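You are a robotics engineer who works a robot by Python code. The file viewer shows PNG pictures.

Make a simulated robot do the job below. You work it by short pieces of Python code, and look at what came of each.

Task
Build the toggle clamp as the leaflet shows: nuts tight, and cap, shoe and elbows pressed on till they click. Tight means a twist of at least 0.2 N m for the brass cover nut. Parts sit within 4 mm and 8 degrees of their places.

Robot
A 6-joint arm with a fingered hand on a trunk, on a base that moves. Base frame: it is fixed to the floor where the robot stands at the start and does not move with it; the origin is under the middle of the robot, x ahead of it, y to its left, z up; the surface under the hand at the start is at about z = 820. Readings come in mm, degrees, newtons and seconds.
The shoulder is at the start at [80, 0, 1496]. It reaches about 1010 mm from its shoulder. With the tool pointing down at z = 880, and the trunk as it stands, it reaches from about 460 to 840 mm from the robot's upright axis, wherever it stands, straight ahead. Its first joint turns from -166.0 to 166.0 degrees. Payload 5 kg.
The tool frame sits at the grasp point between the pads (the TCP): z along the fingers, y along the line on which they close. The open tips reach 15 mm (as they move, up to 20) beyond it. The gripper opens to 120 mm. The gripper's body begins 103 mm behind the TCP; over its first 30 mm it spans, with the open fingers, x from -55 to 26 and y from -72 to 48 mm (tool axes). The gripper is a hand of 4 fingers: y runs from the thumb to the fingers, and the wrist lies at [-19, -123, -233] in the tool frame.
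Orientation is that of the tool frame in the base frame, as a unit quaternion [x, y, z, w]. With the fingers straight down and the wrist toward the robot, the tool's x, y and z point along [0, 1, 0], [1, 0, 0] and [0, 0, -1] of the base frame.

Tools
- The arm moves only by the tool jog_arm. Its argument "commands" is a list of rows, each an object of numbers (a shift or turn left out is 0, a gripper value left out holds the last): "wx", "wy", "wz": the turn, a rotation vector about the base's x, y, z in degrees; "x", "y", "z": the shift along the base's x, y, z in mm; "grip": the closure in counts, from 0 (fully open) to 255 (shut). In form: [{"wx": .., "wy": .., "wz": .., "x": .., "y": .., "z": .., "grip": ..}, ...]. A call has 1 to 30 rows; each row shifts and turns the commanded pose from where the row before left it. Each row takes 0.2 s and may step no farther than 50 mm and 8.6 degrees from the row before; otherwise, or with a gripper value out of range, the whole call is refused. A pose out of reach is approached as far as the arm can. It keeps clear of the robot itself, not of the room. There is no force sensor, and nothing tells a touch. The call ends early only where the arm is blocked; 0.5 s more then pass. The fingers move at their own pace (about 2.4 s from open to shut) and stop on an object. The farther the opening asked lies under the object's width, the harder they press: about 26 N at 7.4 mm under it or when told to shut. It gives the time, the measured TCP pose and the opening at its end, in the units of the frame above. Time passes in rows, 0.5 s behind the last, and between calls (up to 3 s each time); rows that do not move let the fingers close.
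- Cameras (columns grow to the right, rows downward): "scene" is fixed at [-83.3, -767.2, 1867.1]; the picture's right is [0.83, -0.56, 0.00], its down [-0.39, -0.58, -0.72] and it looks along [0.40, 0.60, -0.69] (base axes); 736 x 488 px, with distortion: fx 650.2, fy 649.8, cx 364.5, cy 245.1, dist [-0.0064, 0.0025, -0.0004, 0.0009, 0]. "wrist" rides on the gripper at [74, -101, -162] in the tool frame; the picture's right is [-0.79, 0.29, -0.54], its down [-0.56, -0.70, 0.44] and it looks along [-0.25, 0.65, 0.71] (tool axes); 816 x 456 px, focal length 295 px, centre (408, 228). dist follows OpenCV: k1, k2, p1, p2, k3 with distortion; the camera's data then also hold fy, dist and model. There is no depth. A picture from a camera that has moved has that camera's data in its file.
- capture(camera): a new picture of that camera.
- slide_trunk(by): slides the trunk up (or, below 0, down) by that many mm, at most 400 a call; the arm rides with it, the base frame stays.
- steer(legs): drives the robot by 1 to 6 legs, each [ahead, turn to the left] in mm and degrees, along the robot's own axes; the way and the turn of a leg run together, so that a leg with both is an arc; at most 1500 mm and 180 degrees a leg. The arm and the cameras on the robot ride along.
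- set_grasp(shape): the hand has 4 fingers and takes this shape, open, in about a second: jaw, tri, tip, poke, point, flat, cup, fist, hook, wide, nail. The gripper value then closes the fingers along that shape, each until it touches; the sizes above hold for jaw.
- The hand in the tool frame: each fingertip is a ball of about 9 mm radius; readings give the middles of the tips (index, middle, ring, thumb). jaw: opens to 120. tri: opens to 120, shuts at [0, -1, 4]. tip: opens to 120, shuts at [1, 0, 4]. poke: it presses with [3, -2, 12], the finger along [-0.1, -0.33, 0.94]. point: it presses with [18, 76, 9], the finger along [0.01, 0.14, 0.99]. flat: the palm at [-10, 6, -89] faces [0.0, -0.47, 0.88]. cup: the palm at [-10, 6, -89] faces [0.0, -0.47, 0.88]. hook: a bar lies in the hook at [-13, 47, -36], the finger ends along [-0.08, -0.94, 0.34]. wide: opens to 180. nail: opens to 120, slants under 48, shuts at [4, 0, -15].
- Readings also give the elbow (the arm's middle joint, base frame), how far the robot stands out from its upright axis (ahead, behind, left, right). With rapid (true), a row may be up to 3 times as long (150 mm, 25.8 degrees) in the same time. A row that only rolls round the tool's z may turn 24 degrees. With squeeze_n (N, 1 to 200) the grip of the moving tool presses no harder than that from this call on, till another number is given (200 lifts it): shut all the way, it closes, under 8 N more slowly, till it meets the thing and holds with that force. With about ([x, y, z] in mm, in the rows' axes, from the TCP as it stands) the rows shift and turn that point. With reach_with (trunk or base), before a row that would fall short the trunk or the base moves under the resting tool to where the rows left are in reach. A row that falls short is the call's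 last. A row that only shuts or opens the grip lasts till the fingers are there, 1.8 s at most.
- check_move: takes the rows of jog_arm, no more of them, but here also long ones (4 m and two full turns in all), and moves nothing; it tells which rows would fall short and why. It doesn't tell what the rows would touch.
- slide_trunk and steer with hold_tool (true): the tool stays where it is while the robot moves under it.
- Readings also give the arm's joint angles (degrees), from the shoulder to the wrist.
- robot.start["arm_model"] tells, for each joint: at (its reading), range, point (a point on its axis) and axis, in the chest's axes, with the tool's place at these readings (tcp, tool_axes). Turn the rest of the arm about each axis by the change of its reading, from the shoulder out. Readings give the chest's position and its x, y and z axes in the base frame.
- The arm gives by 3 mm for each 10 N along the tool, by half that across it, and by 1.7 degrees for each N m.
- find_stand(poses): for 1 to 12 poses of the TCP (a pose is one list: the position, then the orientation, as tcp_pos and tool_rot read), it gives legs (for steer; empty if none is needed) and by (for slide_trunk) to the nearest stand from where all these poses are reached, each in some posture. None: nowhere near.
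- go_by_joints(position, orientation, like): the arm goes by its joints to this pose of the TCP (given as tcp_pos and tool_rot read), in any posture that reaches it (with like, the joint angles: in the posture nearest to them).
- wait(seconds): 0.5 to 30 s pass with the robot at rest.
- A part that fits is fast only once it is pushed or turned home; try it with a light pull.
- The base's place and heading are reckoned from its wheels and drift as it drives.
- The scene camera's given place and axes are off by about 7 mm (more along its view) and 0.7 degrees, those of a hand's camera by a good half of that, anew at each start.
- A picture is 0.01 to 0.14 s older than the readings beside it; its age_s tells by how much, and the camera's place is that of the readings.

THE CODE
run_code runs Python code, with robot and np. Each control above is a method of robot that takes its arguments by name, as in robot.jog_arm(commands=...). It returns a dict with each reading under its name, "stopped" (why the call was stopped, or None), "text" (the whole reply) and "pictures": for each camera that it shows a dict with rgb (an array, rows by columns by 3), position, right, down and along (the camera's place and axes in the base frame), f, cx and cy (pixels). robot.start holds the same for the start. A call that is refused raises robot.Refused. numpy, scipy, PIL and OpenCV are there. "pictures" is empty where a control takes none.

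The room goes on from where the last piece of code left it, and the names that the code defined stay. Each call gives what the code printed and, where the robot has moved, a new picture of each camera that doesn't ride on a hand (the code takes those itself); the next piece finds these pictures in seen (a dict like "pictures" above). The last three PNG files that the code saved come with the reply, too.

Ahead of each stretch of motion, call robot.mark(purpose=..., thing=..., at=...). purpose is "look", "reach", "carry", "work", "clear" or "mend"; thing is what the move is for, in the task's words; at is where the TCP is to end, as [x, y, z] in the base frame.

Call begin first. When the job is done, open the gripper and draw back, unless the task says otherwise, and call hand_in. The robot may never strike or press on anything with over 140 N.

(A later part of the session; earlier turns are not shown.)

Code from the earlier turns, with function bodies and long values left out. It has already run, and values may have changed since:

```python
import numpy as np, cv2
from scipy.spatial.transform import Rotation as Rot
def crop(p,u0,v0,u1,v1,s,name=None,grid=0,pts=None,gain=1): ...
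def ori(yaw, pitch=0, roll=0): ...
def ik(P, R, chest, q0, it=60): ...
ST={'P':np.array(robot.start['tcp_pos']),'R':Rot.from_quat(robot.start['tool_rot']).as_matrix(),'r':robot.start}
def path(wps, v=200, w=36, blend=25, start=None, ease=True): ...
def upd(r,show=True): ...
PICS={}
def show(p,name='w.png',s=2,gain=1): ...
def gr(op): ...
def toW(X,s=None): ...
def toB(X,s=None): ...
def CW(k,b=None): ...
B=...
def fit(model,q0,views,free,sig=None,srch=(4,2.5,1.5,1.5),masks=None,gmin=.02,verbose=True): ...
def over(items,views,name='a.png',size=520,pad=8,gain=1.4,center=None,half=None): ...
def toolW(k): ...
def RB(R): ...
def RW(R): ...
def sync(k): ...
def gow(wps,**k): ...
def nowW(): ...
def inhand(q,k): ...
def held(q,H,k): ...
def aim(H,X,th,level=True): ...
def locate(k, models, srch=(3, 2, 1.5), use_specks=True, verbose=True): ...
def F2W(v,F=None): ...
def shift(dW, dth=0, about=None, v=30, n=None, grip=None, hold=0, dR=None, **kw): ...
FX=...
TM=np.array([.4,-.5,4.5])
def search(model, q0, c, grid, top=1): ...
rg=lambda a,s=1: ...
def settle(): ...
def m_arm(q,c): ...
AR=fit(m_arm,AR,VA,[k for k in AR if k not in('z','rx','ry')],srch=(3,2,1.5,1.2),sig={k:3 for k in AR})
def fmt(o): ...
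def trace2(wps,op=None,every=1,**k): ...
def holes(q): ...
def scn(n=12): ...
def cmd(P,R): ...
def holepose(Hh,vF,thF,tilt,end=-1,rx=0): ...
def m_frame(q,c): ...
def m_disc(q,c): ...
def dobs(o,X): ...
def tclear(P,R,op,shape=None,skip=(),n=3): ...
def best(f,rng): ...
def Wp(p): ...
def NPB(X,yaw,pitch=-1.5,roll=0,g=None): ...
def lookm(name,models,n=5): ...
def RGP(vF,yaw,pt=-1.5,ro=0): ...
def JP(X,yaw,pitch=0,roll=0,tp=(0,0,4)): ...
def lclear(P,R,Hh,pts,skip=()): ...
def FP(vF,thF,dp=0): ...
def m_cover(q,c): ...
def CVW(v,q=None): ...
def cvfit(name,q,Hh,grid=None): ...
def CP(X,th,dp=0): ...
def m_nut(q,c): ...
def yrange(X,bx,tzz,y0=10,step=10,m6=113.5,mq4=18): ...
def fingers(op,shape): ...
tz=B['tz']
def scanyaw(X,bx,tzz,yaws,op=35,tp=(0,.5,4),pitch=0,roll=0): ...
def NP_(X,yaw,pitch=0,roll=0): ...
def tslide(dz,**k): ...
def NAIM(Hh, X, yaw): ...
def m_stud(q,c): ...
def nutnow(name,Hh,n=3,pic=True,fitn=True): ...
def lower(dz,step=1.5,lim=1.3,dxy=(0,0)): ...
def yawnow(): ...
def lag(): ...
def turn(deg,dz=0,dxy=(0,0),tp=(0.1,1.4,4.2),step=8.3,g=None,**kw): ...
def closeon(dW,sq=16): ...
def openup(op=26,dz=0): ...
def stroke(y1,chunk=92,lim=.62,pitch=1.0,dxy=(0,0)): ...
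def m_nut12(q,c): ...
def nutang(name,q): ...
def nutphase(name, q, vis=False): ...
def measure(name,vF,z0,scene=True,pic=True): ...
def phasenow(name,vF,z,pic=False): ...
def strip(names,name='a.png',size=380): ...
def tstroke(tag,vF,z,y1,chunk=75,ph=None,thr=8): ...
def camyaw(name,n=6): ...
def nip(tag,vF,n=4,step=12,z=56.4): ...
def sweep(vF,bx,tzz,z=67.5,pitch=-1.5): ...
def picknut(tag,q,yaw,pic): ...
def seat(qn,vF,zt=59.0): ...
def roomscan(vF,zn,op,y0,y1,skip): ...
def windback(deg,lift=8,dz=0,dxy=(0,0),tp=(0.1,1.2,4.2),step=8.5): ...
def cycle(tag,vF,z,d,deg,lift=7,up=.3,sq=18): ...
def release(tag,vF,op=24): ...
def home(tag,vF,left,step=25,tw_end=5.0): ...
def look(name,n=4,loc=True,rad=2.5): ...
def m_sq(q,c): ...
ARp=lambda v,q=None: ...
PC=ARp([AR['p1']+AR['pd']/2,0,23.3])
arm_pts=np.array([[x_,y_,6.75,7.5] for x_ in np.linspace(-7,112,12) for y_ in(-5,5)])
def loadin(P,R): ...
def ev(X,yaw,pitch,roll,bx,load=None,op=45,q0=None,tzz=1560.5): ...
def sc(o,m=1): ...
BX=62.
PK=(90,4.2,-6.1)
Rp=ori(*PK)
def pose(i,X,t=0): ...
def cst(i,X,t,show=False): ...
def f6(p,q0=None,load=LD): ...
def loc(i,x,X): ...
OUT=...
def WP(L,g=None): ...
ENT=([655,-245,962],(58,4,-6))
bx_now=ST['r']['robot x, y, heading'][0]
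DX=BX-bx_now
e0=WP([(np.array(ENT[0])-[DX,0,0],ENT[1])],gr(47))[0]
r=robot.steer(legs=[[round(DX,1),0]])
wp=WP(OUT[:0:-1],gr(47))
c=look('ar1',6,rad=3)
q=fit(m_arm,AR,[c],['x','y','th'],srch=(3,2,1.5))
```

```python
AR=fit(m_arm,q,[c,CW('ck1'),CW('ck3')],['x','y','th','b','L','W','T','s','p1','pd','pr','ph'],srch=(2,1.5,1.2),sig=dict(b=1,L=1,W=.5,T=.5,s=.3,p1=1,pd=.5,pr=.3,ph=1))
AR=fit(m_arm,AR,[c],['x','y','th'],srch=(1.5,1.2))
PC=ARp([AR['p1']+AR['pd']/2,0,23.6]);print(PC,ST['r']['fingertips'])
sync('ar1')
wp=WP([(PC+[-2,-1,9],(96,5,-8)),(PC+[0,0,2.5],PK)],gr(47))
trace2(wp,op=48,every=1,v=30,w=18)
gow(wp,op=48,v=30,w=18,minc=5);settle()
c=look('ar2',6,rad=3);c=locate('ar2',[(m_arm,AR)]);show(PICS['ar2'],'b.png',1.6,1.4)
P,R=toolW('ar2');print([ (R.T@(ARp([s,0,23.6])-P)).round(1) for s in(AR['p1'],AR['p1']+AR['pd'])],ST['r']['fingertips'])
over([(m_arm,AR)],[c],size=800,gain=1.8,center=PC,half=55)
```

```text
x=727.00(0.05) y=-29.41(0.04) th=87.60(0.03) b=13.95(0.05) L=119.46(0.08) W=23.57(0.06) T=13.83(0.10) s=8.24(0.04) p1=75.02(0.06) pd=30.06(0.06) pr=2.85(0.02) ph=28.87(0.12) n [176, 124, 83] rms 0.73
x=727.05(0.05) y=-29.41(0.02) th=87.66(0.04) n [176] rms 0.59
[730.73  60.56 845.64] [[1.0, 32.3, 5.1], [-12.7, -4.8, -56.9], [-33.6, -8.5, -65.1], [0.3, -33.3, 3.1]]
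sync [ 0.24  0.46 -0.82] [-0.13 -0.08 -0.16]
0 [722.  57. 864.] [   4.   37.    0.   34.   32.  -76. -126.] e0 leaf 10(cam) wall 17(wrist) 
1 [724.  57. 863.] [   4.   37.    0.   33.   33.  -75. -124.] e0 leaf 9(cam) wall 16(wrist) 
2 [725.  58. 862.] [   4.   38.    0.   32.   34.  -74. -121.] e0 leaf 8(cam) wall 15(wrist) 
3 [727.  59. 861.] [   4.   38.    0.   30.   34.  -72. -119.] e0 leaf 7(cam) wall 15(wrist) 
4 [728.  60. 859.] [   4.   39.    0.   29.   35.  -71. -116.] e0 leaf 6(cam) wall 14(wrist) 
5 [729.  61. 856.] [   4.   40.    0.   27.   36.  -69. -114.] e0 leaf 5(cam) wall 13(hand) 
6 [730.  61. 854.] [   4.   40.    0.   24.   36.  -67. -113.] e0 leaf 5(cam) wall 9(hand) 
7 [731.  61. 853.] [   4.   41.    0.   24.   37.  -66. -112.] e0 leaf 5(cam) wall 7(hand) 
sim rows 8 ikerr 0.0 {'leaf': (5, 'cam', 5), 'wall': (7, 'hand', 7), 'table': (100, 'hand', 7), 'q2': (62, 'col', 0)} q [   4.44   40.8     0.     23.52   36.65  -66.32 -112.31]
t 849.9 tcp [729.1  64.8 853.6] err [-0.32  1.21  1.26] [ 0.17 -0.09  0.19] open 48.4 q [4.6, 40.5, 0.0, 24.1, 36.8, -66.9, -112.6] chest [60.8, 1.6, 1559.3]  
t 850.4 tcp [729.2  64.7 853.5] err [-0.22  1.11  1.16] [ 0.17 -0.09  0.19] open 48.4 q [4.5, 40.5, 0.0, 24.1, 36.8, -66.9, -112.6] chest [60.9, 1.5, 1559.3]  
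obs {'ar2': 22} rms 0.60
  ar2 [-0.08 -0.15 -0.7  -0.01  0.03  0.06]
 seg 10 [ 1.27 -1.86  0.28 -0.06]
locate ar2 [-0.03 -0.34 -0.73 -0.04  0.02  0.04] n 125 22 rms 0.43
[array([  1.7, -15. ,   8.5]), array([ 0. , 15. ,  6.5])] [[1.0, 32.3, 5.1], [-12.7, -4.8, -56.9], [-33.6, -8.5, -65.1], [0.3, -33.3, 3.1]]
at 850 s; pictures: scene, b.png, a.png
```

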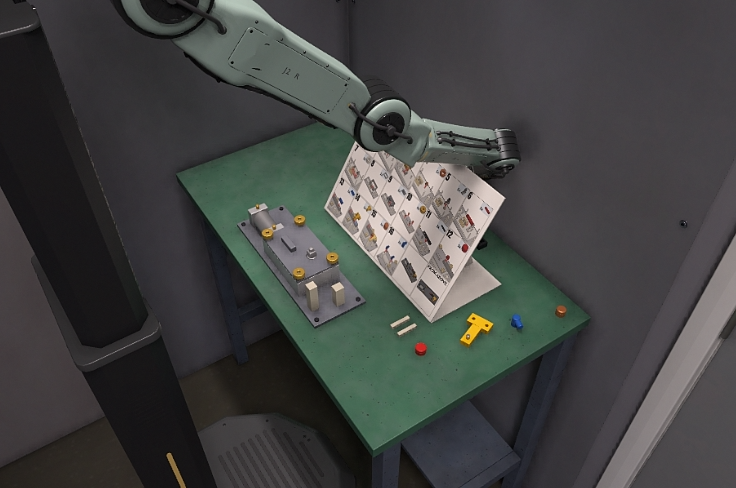

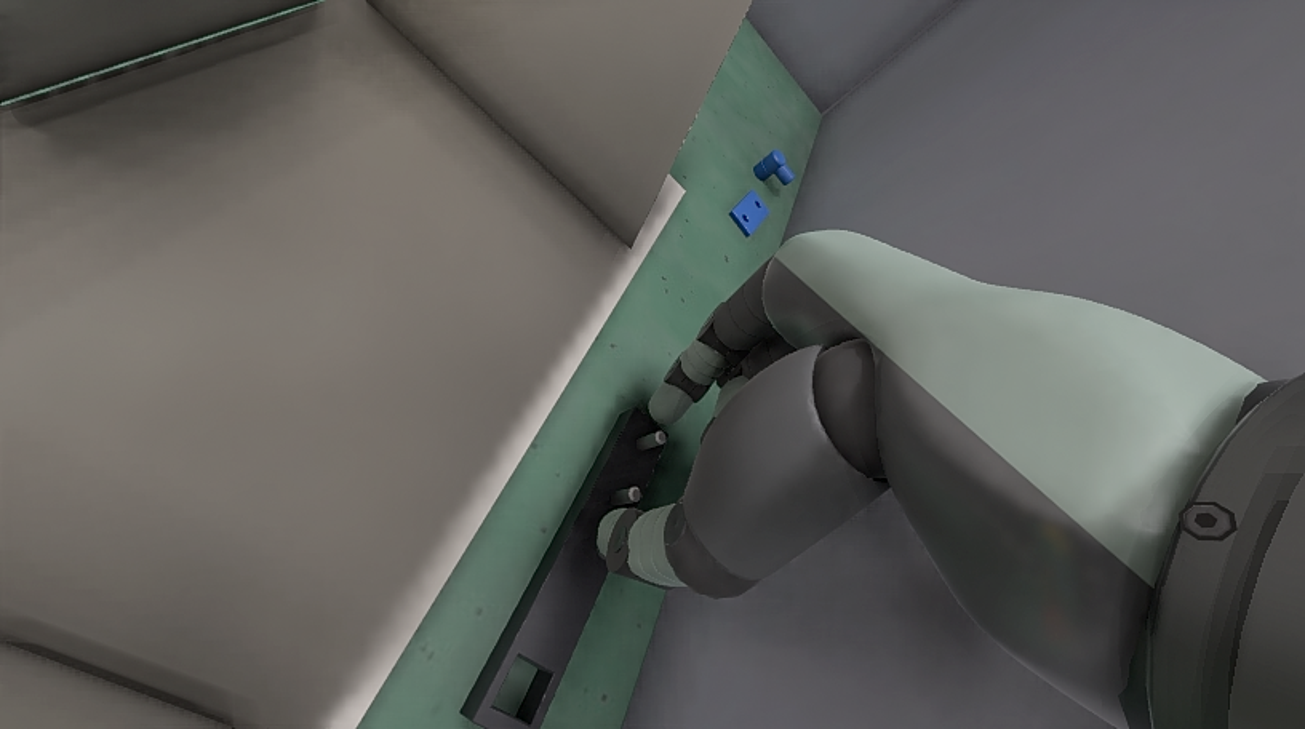

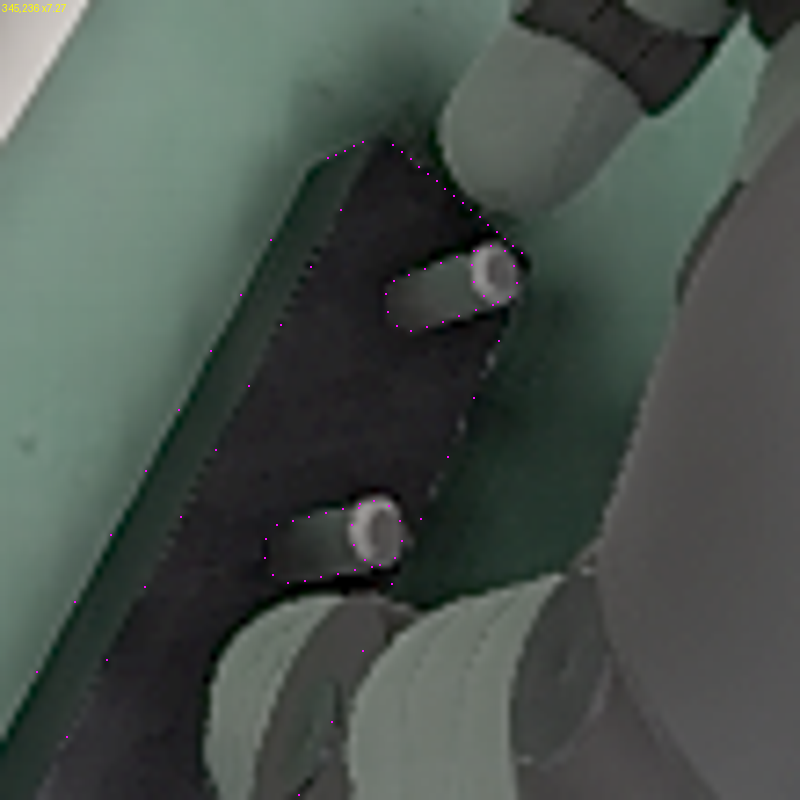

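```python
for pitch in(-1,0,1,2):
    for yaw in(90,92,94):
        best=None
        for roll in np.arange(-5,-11,-.5):
            o=ev(PC,yaw,pitch,roll,61.0,tzz=1559.5);v=min(o['leaf'][0],o['wall'][0])-3*max(0,o['e']-.1)-.5*max(0,15-o['q'][3])
            if best is None or v>best[0]:best=(v,roll,o)
        v,roll,o=best;print(pitch,yaw,roll,'%.1f'%v,'L%.1f %s W%.1f %s'%(*o['leaf'],*o['wall']),o['q'].round())
```

```text
-1 90 -8.0 -5.3 L-5.2 cam W10.7 hand [   6.   44.    0.   15.   44.  -64. -121.]
-1 92 -9.5 -8.2 L-8.2 cam W12.9 fing [   6.   42.    0.   18.   44.  -65. -122.]
-1 94 -10.5 -8.8 L-8.8 cam W14.8 fing [   6.   43.    0.   17.   44.  -65. -125.]
0 90 -7.5 -1.6 L-1.6 cam W9.8 hand [   6.   43.    0.   16.   43.  -64. -120.]
0 92 -8.5 -3.9 L-3.5 cam W12.2 fing [   6.   44.    0.   14.   43.  -64. -122.]
0 94 -10.0 -6.2 L-6.2 cam W14.4 fing [   6.   42.    0.   18.   43.  -66. -124.]
1 90 -7.0 2.0 L2.0 cam W9.0 hand [   5.   43.    0.   16.   41.  -64. -118.]
1 92 -8.0 -0.1 L-0.1 cam W11.8 hand [   5.   44.    0.   16.   42.  -64. -121.]
1 94 -9.0 -1.9 L-1.6 cam W13.7 fing [   6.   44.    0.   14.   42.  -64. -123.]
2 90 -6.5 5.4 L5.4 fore W8.1 hand [   5.   44.    0.   16.   40.  -64. -117.]
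2 92 -7.5 3.4 L3.4 cam W11.0 hand [   5.   44.    0.   16.   40.  -64. -119.]
2 94 -8.5 1.6 L1.6 cam W13.4 fing [   5.   44.    0.   16.   40.  -65. -122.]
at 850 s; pictures: none, as the robot has not moved
```

```python
for pk in((89,2.2,-6.0),(89,2.2,-6.5),(89.5,2.2,-6.3),(90,2.2,-6.5)):
    o=ev(PC,*pk,60.9,tzz=1559.3);print(pk,'L%.1f %s W%.1f %s'%(*o['leaf'],*o['wall']),o['q'].round(),o['e'])
PK=(89.5,2.2,-6.3);sync('ar2')
Rp=ori(*PK);Xi=ARp([AR['p1']+AR['pd']/2,0,0])
# tool origin so that the index tip centre is 23.0 over the table and the pinch is centred
Pp=Xi-Rp@np.array([.5,-.5,4.2]);Pp[2]=tz+23.0-(Rp@np.array([.6,28,5.0]))[2]
print(Pp,Pp[2]+(Rp@[.4,-28,3.2])[2]-tz)
gow([(Pp,Rp,gr(41))],op=44,v=15,w=10,minc=4,hold=1);settle()
c=look('ar3',6,rad=3);c=locate('ar3',[(m_arm,AR)])
P,R=toolW('ar3');print([ (R.T@(ARp([s,0,23.6])-P)).round(1) for s in(AR['p1'],AR['p1']+AR['pd'])],ST['r']['fingertips'],P-Pp)
over([(m_arm,AR)],[c],size=800,gain=1.8,center=PC,half=55)
```

```text
(89, 2.2, -6.0) L5.2 fore W6.7 hand [   5.   43.    0.   17.   40.  -64. -115.] 0.019316318716664747
(89, 2.2, -6.5) L1.8 fore W7.6 hand [   5.   41.    0.   21.   39.  -65. -114.] 0.022697116842148257
(89.5, 2.2, -6.3) L4.7 fore W7.5 hand [   5.   43.    0.   18.   40.  -64. -116.] 0.013905662888574618
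(90, 2.2, -6.5) L5.0 fore W8.1 hand [   5.   43.    0.   17.   40.  -64. -116.] 0.017802391444259925
sync [ 0.14 -0.28  0.56] [0.12 0.03 0.33]
[730.78  61.23 851.14] 26.95945897611091
sim rows 4 ikerr 0.0 {'leaf': (5, 'fore', 2), 'wall': (7, 'hand', 0), 'table': (100, 'hand', 3), 'q2': (66, 'col', 0)} q [   5.3    42.64    0.     18.67   39.58  -64.68 -115.46]
t 851.8 tcp [730.   64.2 850.7] err [ 0.46  0.78 -0.16] [ 0.16 -0.25 -0.01] open 39.5 q [5.3, 41.8, 0.0, 20.4, 39.6, -65.3, -115.1] chest [60.8, 1.5, 1559.3]  
t 852.3 tcp [730.   64.2 850.6] err [ 0.46  0.78 -0.26] [ 0.16 -0.25 -0.01] open 39.3 q [5.3, 41.8, 0.0, 20.4, 39.6, -65.3, -115.1] chest [60.9, 1.4, 1559.3]  
obs {'ar3': 24} rms 0.60
  ar3 [-0.56 -0.56  0.59 -0.04 -0.05  0.14]
 seg 10 [ 1.28 -1.85  0.28 -0.06]
locate ar3 [-0.83  0.44 -0.29  0.06 -0.01  0.14] n 118 24 rms 0.65
[array([  1.7, -14.7,   6. ]), array([ 0.6, 15.3,  5.1])] [[-0.2, 30.6, 4.9], [-12.7, -4.8, -56.9], [-33.6, -8.5, -65.1], [-0.2, -30.8, 3.6]] [ 0.47 -0.81  0.14]
at 852 s; pictures: scene, a.png
```

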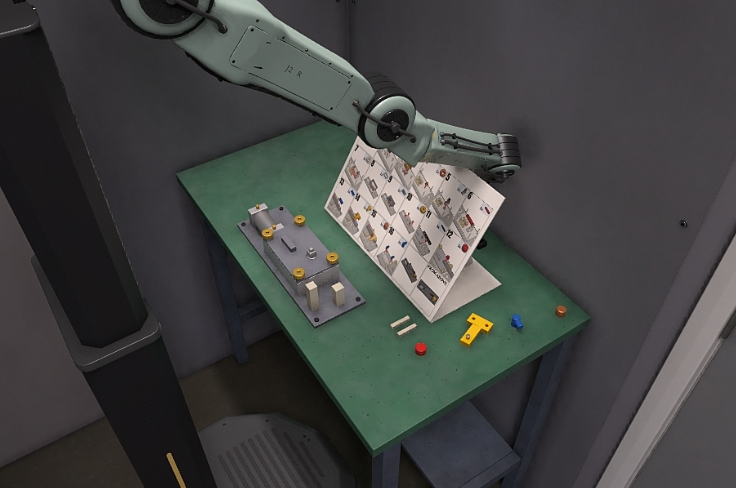

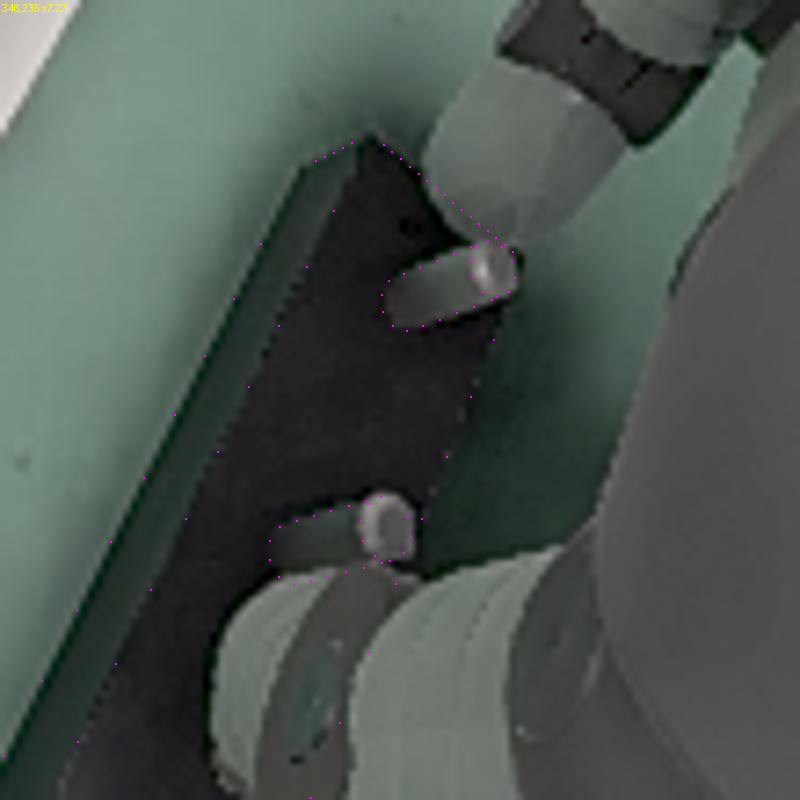

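```python
shift([-.8,.5,-3.6],n=2,hold=1);print(ST['r']['fingertips'])
c=look('ar4',4,rad=3);c=locate('ar4',[(m_arm,AR)]);P,R=toolW('ar4');print([ (R.T@(ARp([s,0,23.6])-P)).round(1) for s in(AR['p1'],AR['p1']+AR['pd'])])
closeon([0,0,0],sq=18)
c=look('ar5',6,rad=3);q=fit(m_arm,AR,[c],['x','y','th','rx','ry'],sig=dict(rx=2,ry=1),srch=(3,2,1.5))
P,R=toolW('ar5');print([ (R.T@(ARp([s,0,23.6],q)-P)).round(1) for s in(AR['p1'],AR['p1']+AR['pd'])])
over([(m_arm,q)],[c],size=800,gain=1.8,center=PC,half=55)
```

```text
t 853.0 tcp [728.   64.5 849.5] err [-0.74  0.58  2.24] [ 0.05 -0.36 -0.13] open 39.3 q [5.2, 42.4, 0.0, 18.7, 39.9, -64.3, -115.8] chest [60.3, 1.5, 1559.3]  
[[-0.2, 30.6, 4.9], [-12.7, -4.8, -56.9], [-33.6, -8.5, -65.1], [-0.2, -30.8, 3.6]]
obs {'ar4': 18} rms 0.61
  ar4 [-0.26  0.57 -0.63 -0.1  -0.03 -0.03]
 seg 10 [ 1.24 -1.84  0.26 -0.05]
locate ar4 [-0.53  1.69 -1.57  0.01 -0.01 -0.  ] n 108 18 rms 0.66
[array([  0.7, -15.5,   4.1]), array([-0.4, 14.6,  3.2])]
closed op 31.1 [[1.4, 27.4, 4.7], [-11.0, -3.9, -67.9], [-33.8, -7.1, -75.8], [0.7, -26.2, 4.3]] err [-0.6  0.7  2.4] lag [ 0.51 -0.14 -0.11]
obs {'ar5': 21} rms 0.61
  ar5 [-0.67  0.15 -0.38  0.   -0.13 -0.02]
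 seg 10 [ 1.2  -1.82  0.26 -0.04]
x=725.54(0.13) y=-28.92(0.06) th=87.57(0.08) rx=0.68(0.37) ry=0.09(0.11) n [73] rms 0.98
[array([  1.9, -15.9,   4.2]), array([ 0.9, 14.1,  3.4])]
at 855 s; pictures: scene, a.png
```

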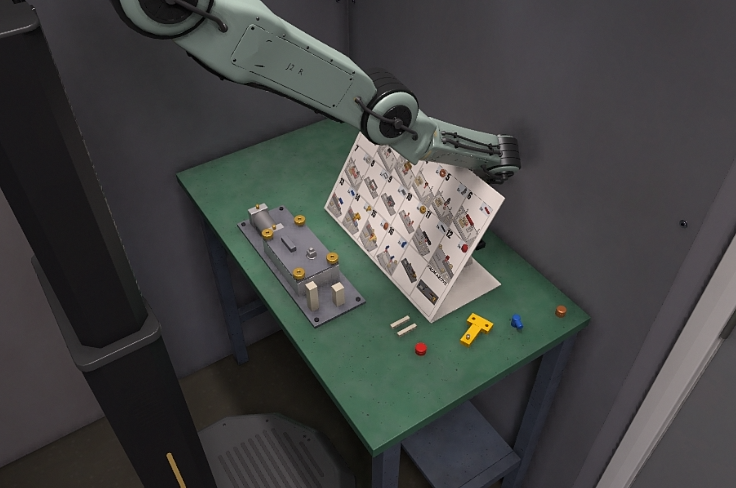

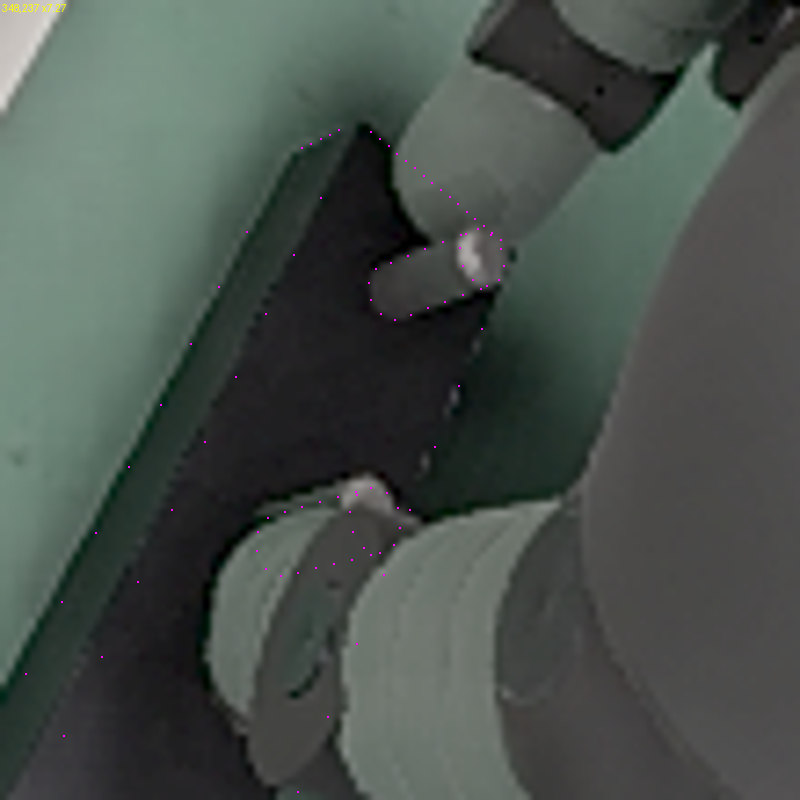

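```python
r=robot.capture(camera='wrist');print({k:r[k] for k in r if k in('opening','fingertips','t','tcp_pos')})
c=look('ar6',6,rad=3)
q=search(m_arm,AR,c,dict(x=rg(4,1),y=rg(4,1),th=rg(4,1)));q=fit(m_arm,q,[c],['x','y','th','rx','ry'],sig=dict(rx=2,ry=1),srch=(3,2,1.5))
over([(m_arm,q)],[c],size=900,gain=1.8)
crop(PICS['ar6'],340,240,460,360,7,'b.png',gain=1.8)
```

```text
{}
obs {'ar6': 22} rms 0.61
  ar6 [-0.65  0.12 -0.37 -0.   -0.13 -0.03]
 seg 10 [ 1.2  -1.82  0.26 -0.04]
x=722.15(0.07) y=-28.56(0.04) th=85.62(0.05) rx=-0.23(0.25) ry=-0.02(0.09) n [102] rms 0.63
at 855 s; pictures: a.png, b.png
```

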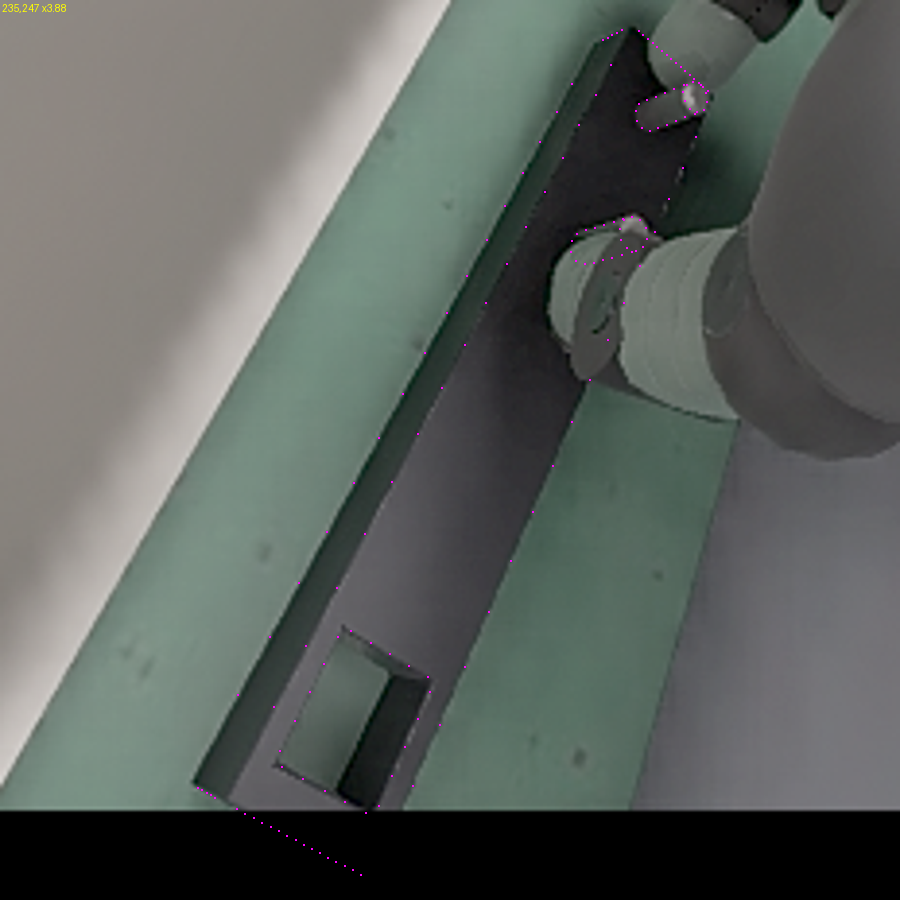

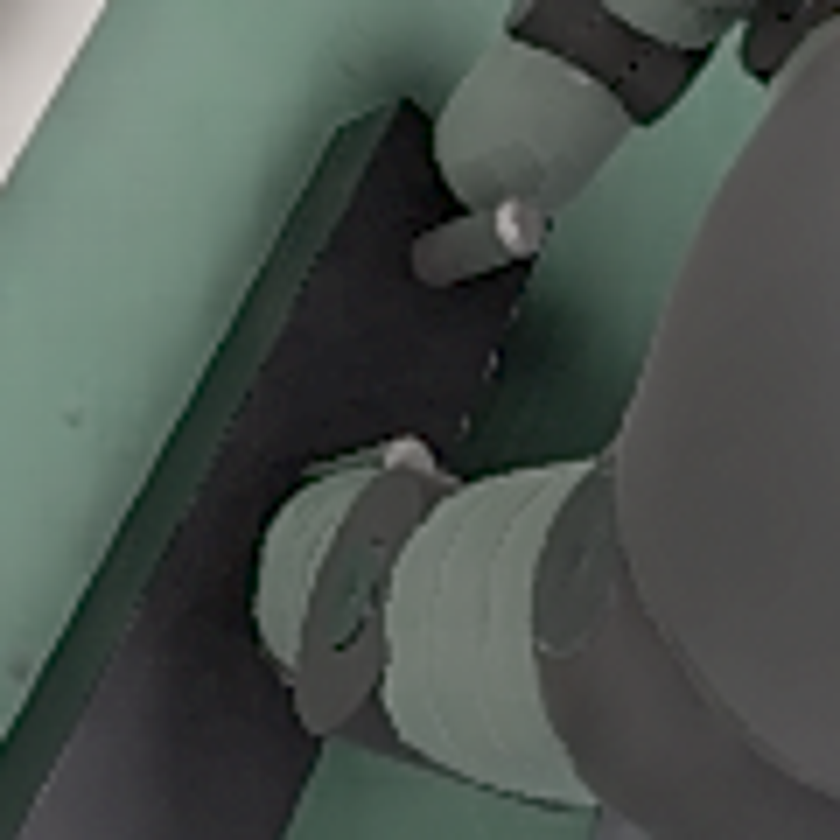

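```python
AR1=dict(q,rx=0,ry=0)
def pins_in(q,k):
    P,R=toolW(k);return [(R.T@(ARp([s,0,23.6],q)-P)).round(1) for s in(AR['p1'],AR['p1']+AR['pd'])]
print(pins_in(AR1,'ar6'));HA=inhand(AR1,'ar6')
robot.mark(purpose='carry',thing='black arm',at=[368,16,907])
shift([0,0,8.5],n=2,hold=1)
def armnow(k,Hh,n=4,loc=None,pic=True):
    c=look(k,n,rad=3) if loc is None else lookm(k,loc,n)
    q0=held(AR,Hh,k);q=search(m_arm,q0,c,dict(x=rg(4,1.3),th=rg(4,1),z=rg(2,2)))
    q=fit(m_arm,q,[c],['x','y','z','th','rx','ry'],sig=dict(rx=2,ry=2,z=2),srch=(3,2,1.5,1.2))
    H=inhand(q,k);print('pins',pins_in(q,k),'hole',H[0].round(1),'rot',np.degrees(Rot.from_matrix(Hh[1].T@H[1]).as_rotvec()).round(1),ST['r']['fingertips'][0],ST['r']['fingertips'][3],ST['r']['opening'])
    if pic:over([(m_arm,q)],[c],size=800,gain=1.8)
    return q,H
q,H=armnow('ar7',HA)
```

```text
[array([  3. , -15.8,   4. ]), array([ 0.9, 14.2,  3.3])]
t 855.4 tcp [726.7  64.1 853.7] err [-2.04  0.18 -2.06] [ 0.27 -0.02 -0.01] open 31.0 q [5.4, 39.3, 0.0, 26.1, 38.8, -67.9, -112.8] chest [62.2, 0.4, 1559.0]  
obs {'ar7': 21} rms 0.61
  ar7 [ 0.38  0.4   0.13 -0.04  0.07  0.01]
 seg 10 [ 1.2  -1.82  0.26 -0.04]
x=719.87(0.19) y=-29.17(0.06) z=826.65(0.37) th=85.53(0.10) rx=-0.38(0.25) ry=-0.01(0.22) n [105] rms 0.61
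pins [array([  3.5, -15.8,   4.3]), array([ 1.4, 14.2,  3.5])] hole [ 11.2 -89.8  29.7] rot [-0.3 -0.1 -0.1] [1.4, 27.4, 4.7] [0.7, -26.2, 4.3] 31.0
at 855 s; pictures: scene, a.png
```

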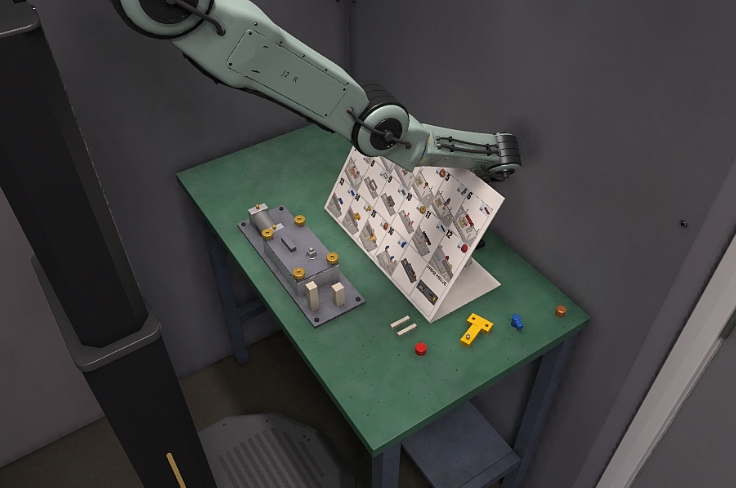

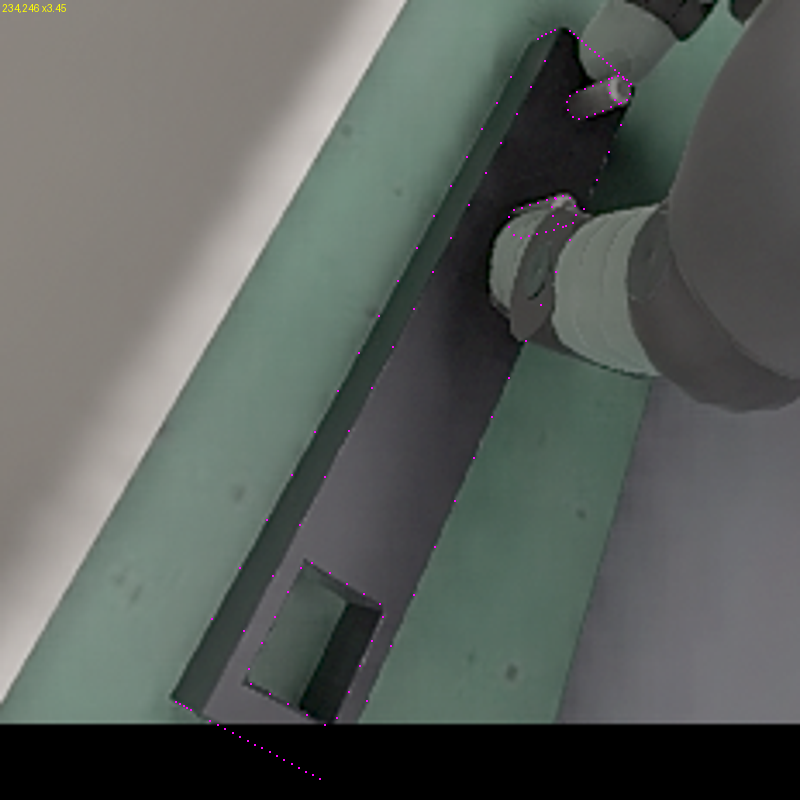

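```python
upd(robot.wait(seconds=2.5))
q,H=armnow('ar8',HA)
```

```text
t 857.9 tcp [728.   64.6 855.5] err [-0.74  0.68 -0.26] [ 0.27 -0.02 -0.01] open 31.0 q [5.4, 39.1, 0.0, 26.7, 38.7, -68.2, -112.5] chest [60.8, 1.4, 1559.0]  
obs {'ar8': 22} rms 0.61
  ar8 [ 0.07  0.27 -0.06 -0.09 -0.01  0.02]
 seg 10 [ 1.21 -1.82  0.26 -0.04]
x=720.61(0.19) y=-29.11(0.07) z=827.78(0.37) th=85.56(0.10) rx=-0.16(0.25) ry=-0.07(0.22) n [106] rms 0.64
pins [array([  3.4, -15.8,   4.3]), array([ 1.3, 14.2,  3.5])] hole [ 11.2 -89.8  29.8] rot [-0.2 -0.2 -0.1] [1.4, 27.4, 4.7] [0.7, -26.2, 4.3] 31.0
at 858 s; pictures: scene, a.png
```

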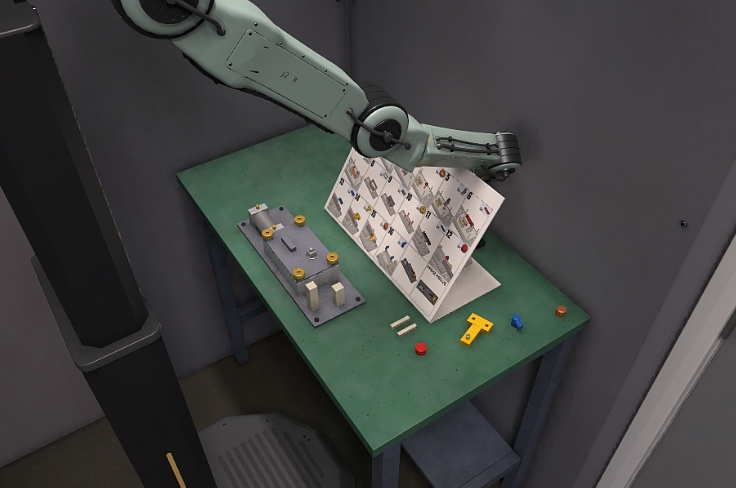

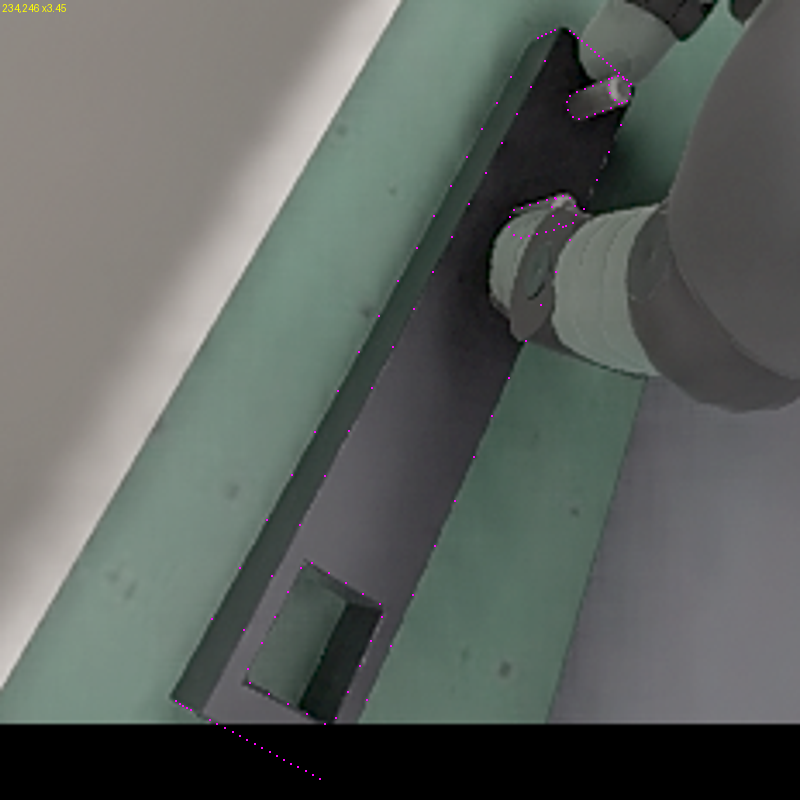

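```python
HA=H;sync('ar8')
LD=np.c_[HA[0]+arm_pts[:,:3]@HA[1].T,arm_pts[:,3]];ST['load']=LD
wp=WP([([726,58,858],(100,5,-9.3))]+OUT[1:]+[ENT])
vv=[35,45,70,80,90,100,110,120,120,100]
trace2(wp,op=31,every=2,v=vv,w=22)
ps=path([(toB(w[0]),RB(w[1])) for w in wp],v=vv,w=22)
print('lowest',[round((toW(p)[2]+LD[:,:3]@RW(r)[2]-LD[:,3]).min()-tz) for p,r,g in ps])
```

```text
sync [-0.45 -0.32 -0.44] [ 0.3   0.02 -0.1 ]
0 [729.  61. 856.] [   5.   40.    0.   26.   38.  -68. -114.] e0 leaf 4(cam) wall 10(hand) loadmin z 835 y -35..84
2 [726.  59. 861.] [   5.   38.    0.   30.   36.  -72. -118.] e0 leaf 6(cam) wall 15(wrist) loadmin z 839 y -38..82
4 [723.  57. 864.] [   4.   37.    0.   33.   33.  -75. -124.] e0 leaf 9(cam) wall 16(wrist) loadmin z 841 y -39..79
6 [718.  41. 869.] [   6.   37.    0.   34.   34.  -79. -132.] e0 leaf 13(cam) wall 17(wrist) loadmin z 846 y -52..64
8 [718.  13. 876.] [  11.   40.    0.   28.   38.  -80. -138.] e0 leaf 14(cam) wall 15(wrist) loadmin z 851 y -79..37
10 [719. -19. 883.] [  15.   43.    0.   23.   39.  -80. -139.] e0 leaf 13(cam) wall 16(wrist) loadmin z 855 y -111..6
12 [715. -50. 896.] [  17.   40.    0.   32.   37.  -85. -132.] e0 leaf 18(cam) wall 20(wrist) loadmin z 871 y -145..-26
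14 [708. -83. 913.] [  19.   36.    0.   43.   34.  -89. -122.] e0 leaf 18(cam) wall 30(wrist) loadmin z 891 y -179..-60
16 [ 699. -122.  927.] [  23.   33.    0.   51.   33.  -91. -115.] e0 leaf 19(hand) wall 37(hand) loadmin z 905 y -218..-99
18 [ 688. -160.  940.] [  27.   32.    0.   56.   33.  -92. -109.] e0 leaf 19(hand) wall 41(hand) loadmin z 918 y -255..-137
20 [ 677. -195.  950.] [  31.   30.    0.   61.   33.  -92. -103.] e0 leaf 23(hand) wall 48(hand) loadmin z 928 y -286..-172
22 [ 664. -228.  960.] [ 34.  28.   0.  65.  33. -92. -98.] e0 leaf 34(hand) wall 57(hand) loadmin z 938 y -312..-205
24 [ 655. -244.  966.] [ 36.  27.   0.  69.  33. -92. -94.] e0 leaf 44(hand) wall 64(hand) loadmin z 945 y -324..-222
lowest [6, 8, 9, 11, 12, 13, 17, 20, 22, 22, 26, 32, 41, 53, 62, 69, 76, 82, 88, 94, 99, 104, 109, 114, 115]
at 858 s; pictures: none, as the robot has not moved
```

```python
gow(wp,op=31,v=vv,w=22,minc=4);settle()
q,H=armnow('ar9',HA)
show(PICS['ar9'],'b.png',1.6,1.2)
# placing pose
def ARF(z,th=1.3,v=(12.3,-29.7)): return F2W([v[0],v[1],z]),FX['th']-90+th
for bx in(-100,-130,-160,-190):
    X_,th=ARF(95);P,R=aim(H,X_,th);X_,th=ARF(57.4);P2,R2=aim(H,X_,th)
    for pp,rr in((P,R),(P2,R2)):
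        ch=np.array([bx,1,1560,0.]);qq,e=ik(toB(pp),RB(rr),ch,np.array([-15,10,0,80,-35,-95,100.]));print(bx,pp.round(),qq.round(),round(e,1),end=' | ')
    print()
```

```text
sim rows 25 ikerr 0.0 {'leaf': (4, 'cam', 0), 'wall': (10, 'hand', 0), 'table': (105, 'hand', 0), 'q2': (52, 'col', 24)} q [ 36.36  26.99   0.    68.5   33.36 -92.12 -94.13]
t 864.1 tcp [ 653.8 -240.9  966.8] err [-0.63  1.35  0.59] [-0.16 -0.11 -0.  ] open 31.0 q [36.3, 26.6, 0.0, 69.4, 33.3, -92.3, -93.9] chest [60.7, 1.1, 1559.0]  
t 864.6 tcp [ 653.1 -239.2  966.7] err [-1.33  3.05  0.49] [-0.16 -0.11 -0.  ] open 31.0 q [36.3, 26.5, 0.0, 69.5, 33.3, -92.3, -93.9] chest [60.6, 1.1, 1559.0]  
obs {'ar9': 67} rms 0.61
  ar9 [-0.15  0.52  0.65 -0.05 -0.09 -0.06]
 seg 10 [ 1.21 -1.83  0.26 -0.04]
x=598.17(0.18) y=-316.02(0.08) z=944.68(0.37) th=53.44(0.10) rx=0.65(0.25) ry=2.99(0.21) n [107] rms 0.70
pins [array([  3.7, -15.9,   4. ]), array([ 1.3, 14.1,  3.6])] hole [ 12.6 -90.1  28.3] rot [ 0.9  0.8 -0.6] [1.4, 27.4, 4.7] [0.7, -26.2, 4.3] 31.0
-100 [368.  15. 945.] [ -19.    4.    0.   97.  -36. -112.   91.] 0.0 | -100 [368.  15. 907.] [ -19.    4.    0.   90.  -35. -107.   95.] 0.0 | 
-130 [368.  15. 945.] [ -18.    8.    0.   92.  -36. -111.   91.] 0.0 | -130 [368.  15. 907.] [ -18.    8.    0.   85.  -35. -106.   94.] 0.0 | 
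-160 [368.  15. 945.] [ -17.   12.    0.   86.  -36. -109.   90.] 0.0 | -160 [368.  15. 907.] [ -17.   12.    0.   80.  -35. -104.   94.] 0.0 | 
-190 [368.  15. 945.] [ -16.   16.    0.   80.  -36. -107.   91.] 0.0 | -190 [368.  15. 907.] [ -16.   17.    0.   73.  -35. -102.   94.] 0.0 |
at 865 s; pictures: scene, a.png, b.png
```

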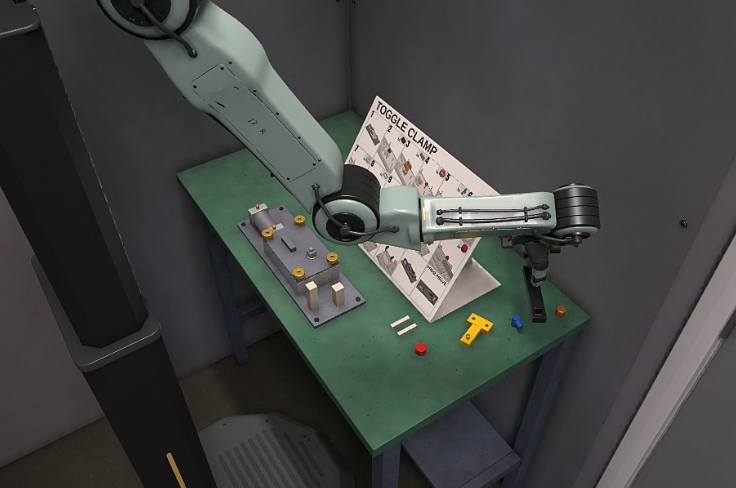

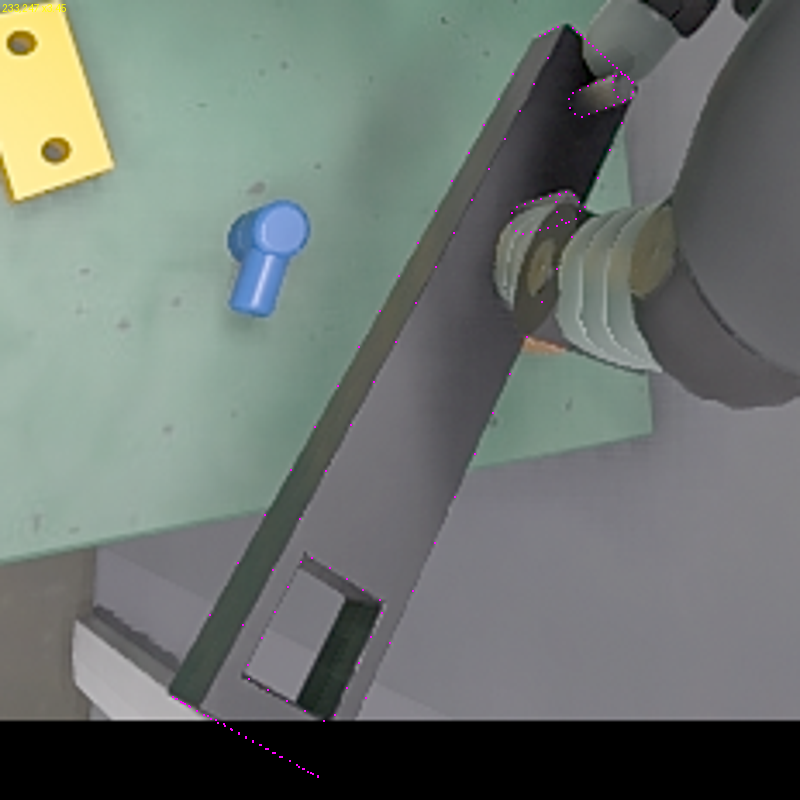

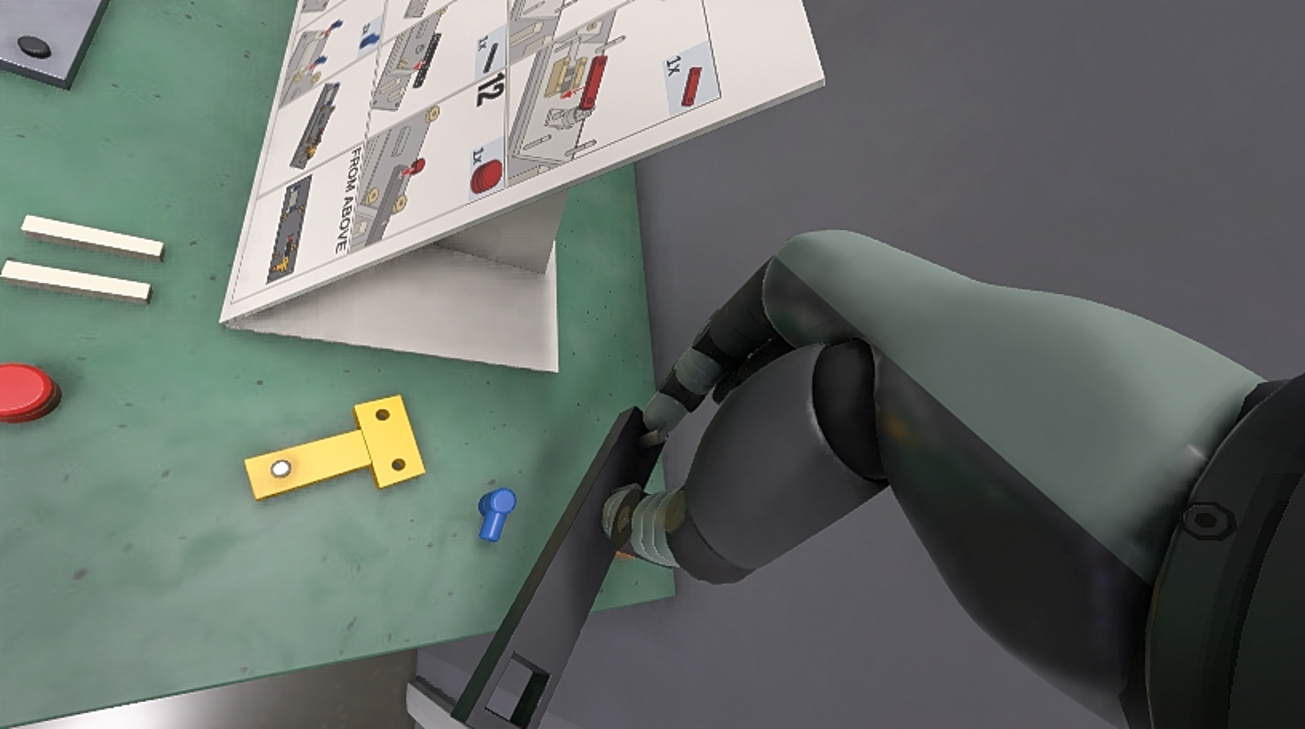

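```python
HA=H;sync('ar9');LD=np.c_[HA[0]+arm_pts[:,:3]@HA[1].T,arm_pts[:,3]];ST['load']=LD
wp=WP([([615,-240,955],(12,2.5,-5.3))])
trace2(wp,op=31,every=2,v=80,w=32)
gow(wp,op=31,v=80,w=32)
DX=-190.
r=robot.steer(legs=[[DX,0]]);ST['P']=ST['P']+[DX,0,0];upd(r)
ST['seg']=11;B['seg'][11]=B['seg'][10].copy()
settle();c=look('ar10',4,rad=10);q,H=armnow('ar10',HA);sync('ar10');print(ST['r']['robot x, y, heading'])
```

```text
sync [-0.34  1.27  1.04] [-0.27 -0.06 -0.02]
0 [ 653. -243.  967.] [ 36.  26.   0.  71.  33. -92. -92.] e0 leaf 42(hand) wall 66(hand) loadmin z 945 y -320..-221
2 [ 643. -242.  965.] [ 37.  21.   0.  78.  32. -87. -81.] e0 leaf 43(hand) wall 74(hand) loadmin z 943 y -306..-222
4 [ 633. -241.  963.] [ 37.  16.   0.  84.  30. -83. -70.] e0 leaf 45(hand) wall 85(hand) loadmin z 941 y -287..-223
6 [ 622. -240.  961.] [ 36.  12.   0.  90.  25. -78. -58.] e0 leaf 49(hand) wall 98(hand) loadmin z 939 y -266..-226
8 [ 616. -240.  959.] [ 36.  10.   0.  92.  22. -75. -50.] e0 leaf 51(hand) wall 104(fing) loadmin z 938 y -253..-228
sim rows 9 ikerr 0.0 {'leaf': (42, 'hand', 0), 'wall': (66, 'hand', 0), 'table': (208, 'hand', 8), 'q2': (35, 'col', 8)} q [ 35.79   9.71   0.    92.45  22.42 -75.33 -50.05]
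t 866.6 tcp [ 614.5 -236.5  958.3] err [-0.23  1.35 -0.93] [ 0.11 -0.04  0.2 ] open 31.0 q [35.9, 9.6, 0.0, 92.4, 22.7, -75.3, -50.4] chest [60.5, 1.2, 1559.0]  
t 868.8 tcp [ 425.  -238.7  956.5] err [ 0.27 -0.85 -2.73] [ 0.01  0.01 -0.13] open 31.0 q [35.9, 9.6, 0.0, 92.5, 22.5, -75.2, -50.1] chest [-127.8, 0.7, 1559.5]  
t 869.3 tcp [ 424.5 -238.7  956.9] err [-0.23 -0.85 -2.33] [ 0.01  0.01 -0.13] open 31.0 q [35.9, 9.6, 0.0, 92.4, 22.4, -75.2, -50.1] chest [-128.1, 0.1, 1558.7]  
obs {'ar10': 80} rms 0.60
  ar10 [-0.16  0.09  0.19 -0.07 -0.05 -0.03]
 seg 11 [ 2.87 -2.36 -0.21 -0.09]
obs {'ar10': 81} rms 0.60
  ar10 [-0.14  0.08  0.17 -0.08 -0.05 -0.04]
 seg 11 [ 2.94 -2.32 -0.19 -0.09]
x=334.46(0.07) y=-250.99(0.17) z=932.87(0.34) th=7.69(0.10) rx=2.02(0.28) ry=0.94(0.20) n [103] rms 0.68
pins [array([  3.2, -16.1,   4.5]), array([ 0.9, 13.8,  3.8])] hole [ 11.7 -90.2  29.5] rot [ 0.3 -0.5  0.4] [1.1, 26.1, 5.4] [0.7, -26.2, 4.3] 31.0
sync [-1.32 -0.81  0.19] [ 0.01  0.07 -0.16]
[-128.1, 1.4, 0.0]
at 869 s; pictures: scene, a.png
```

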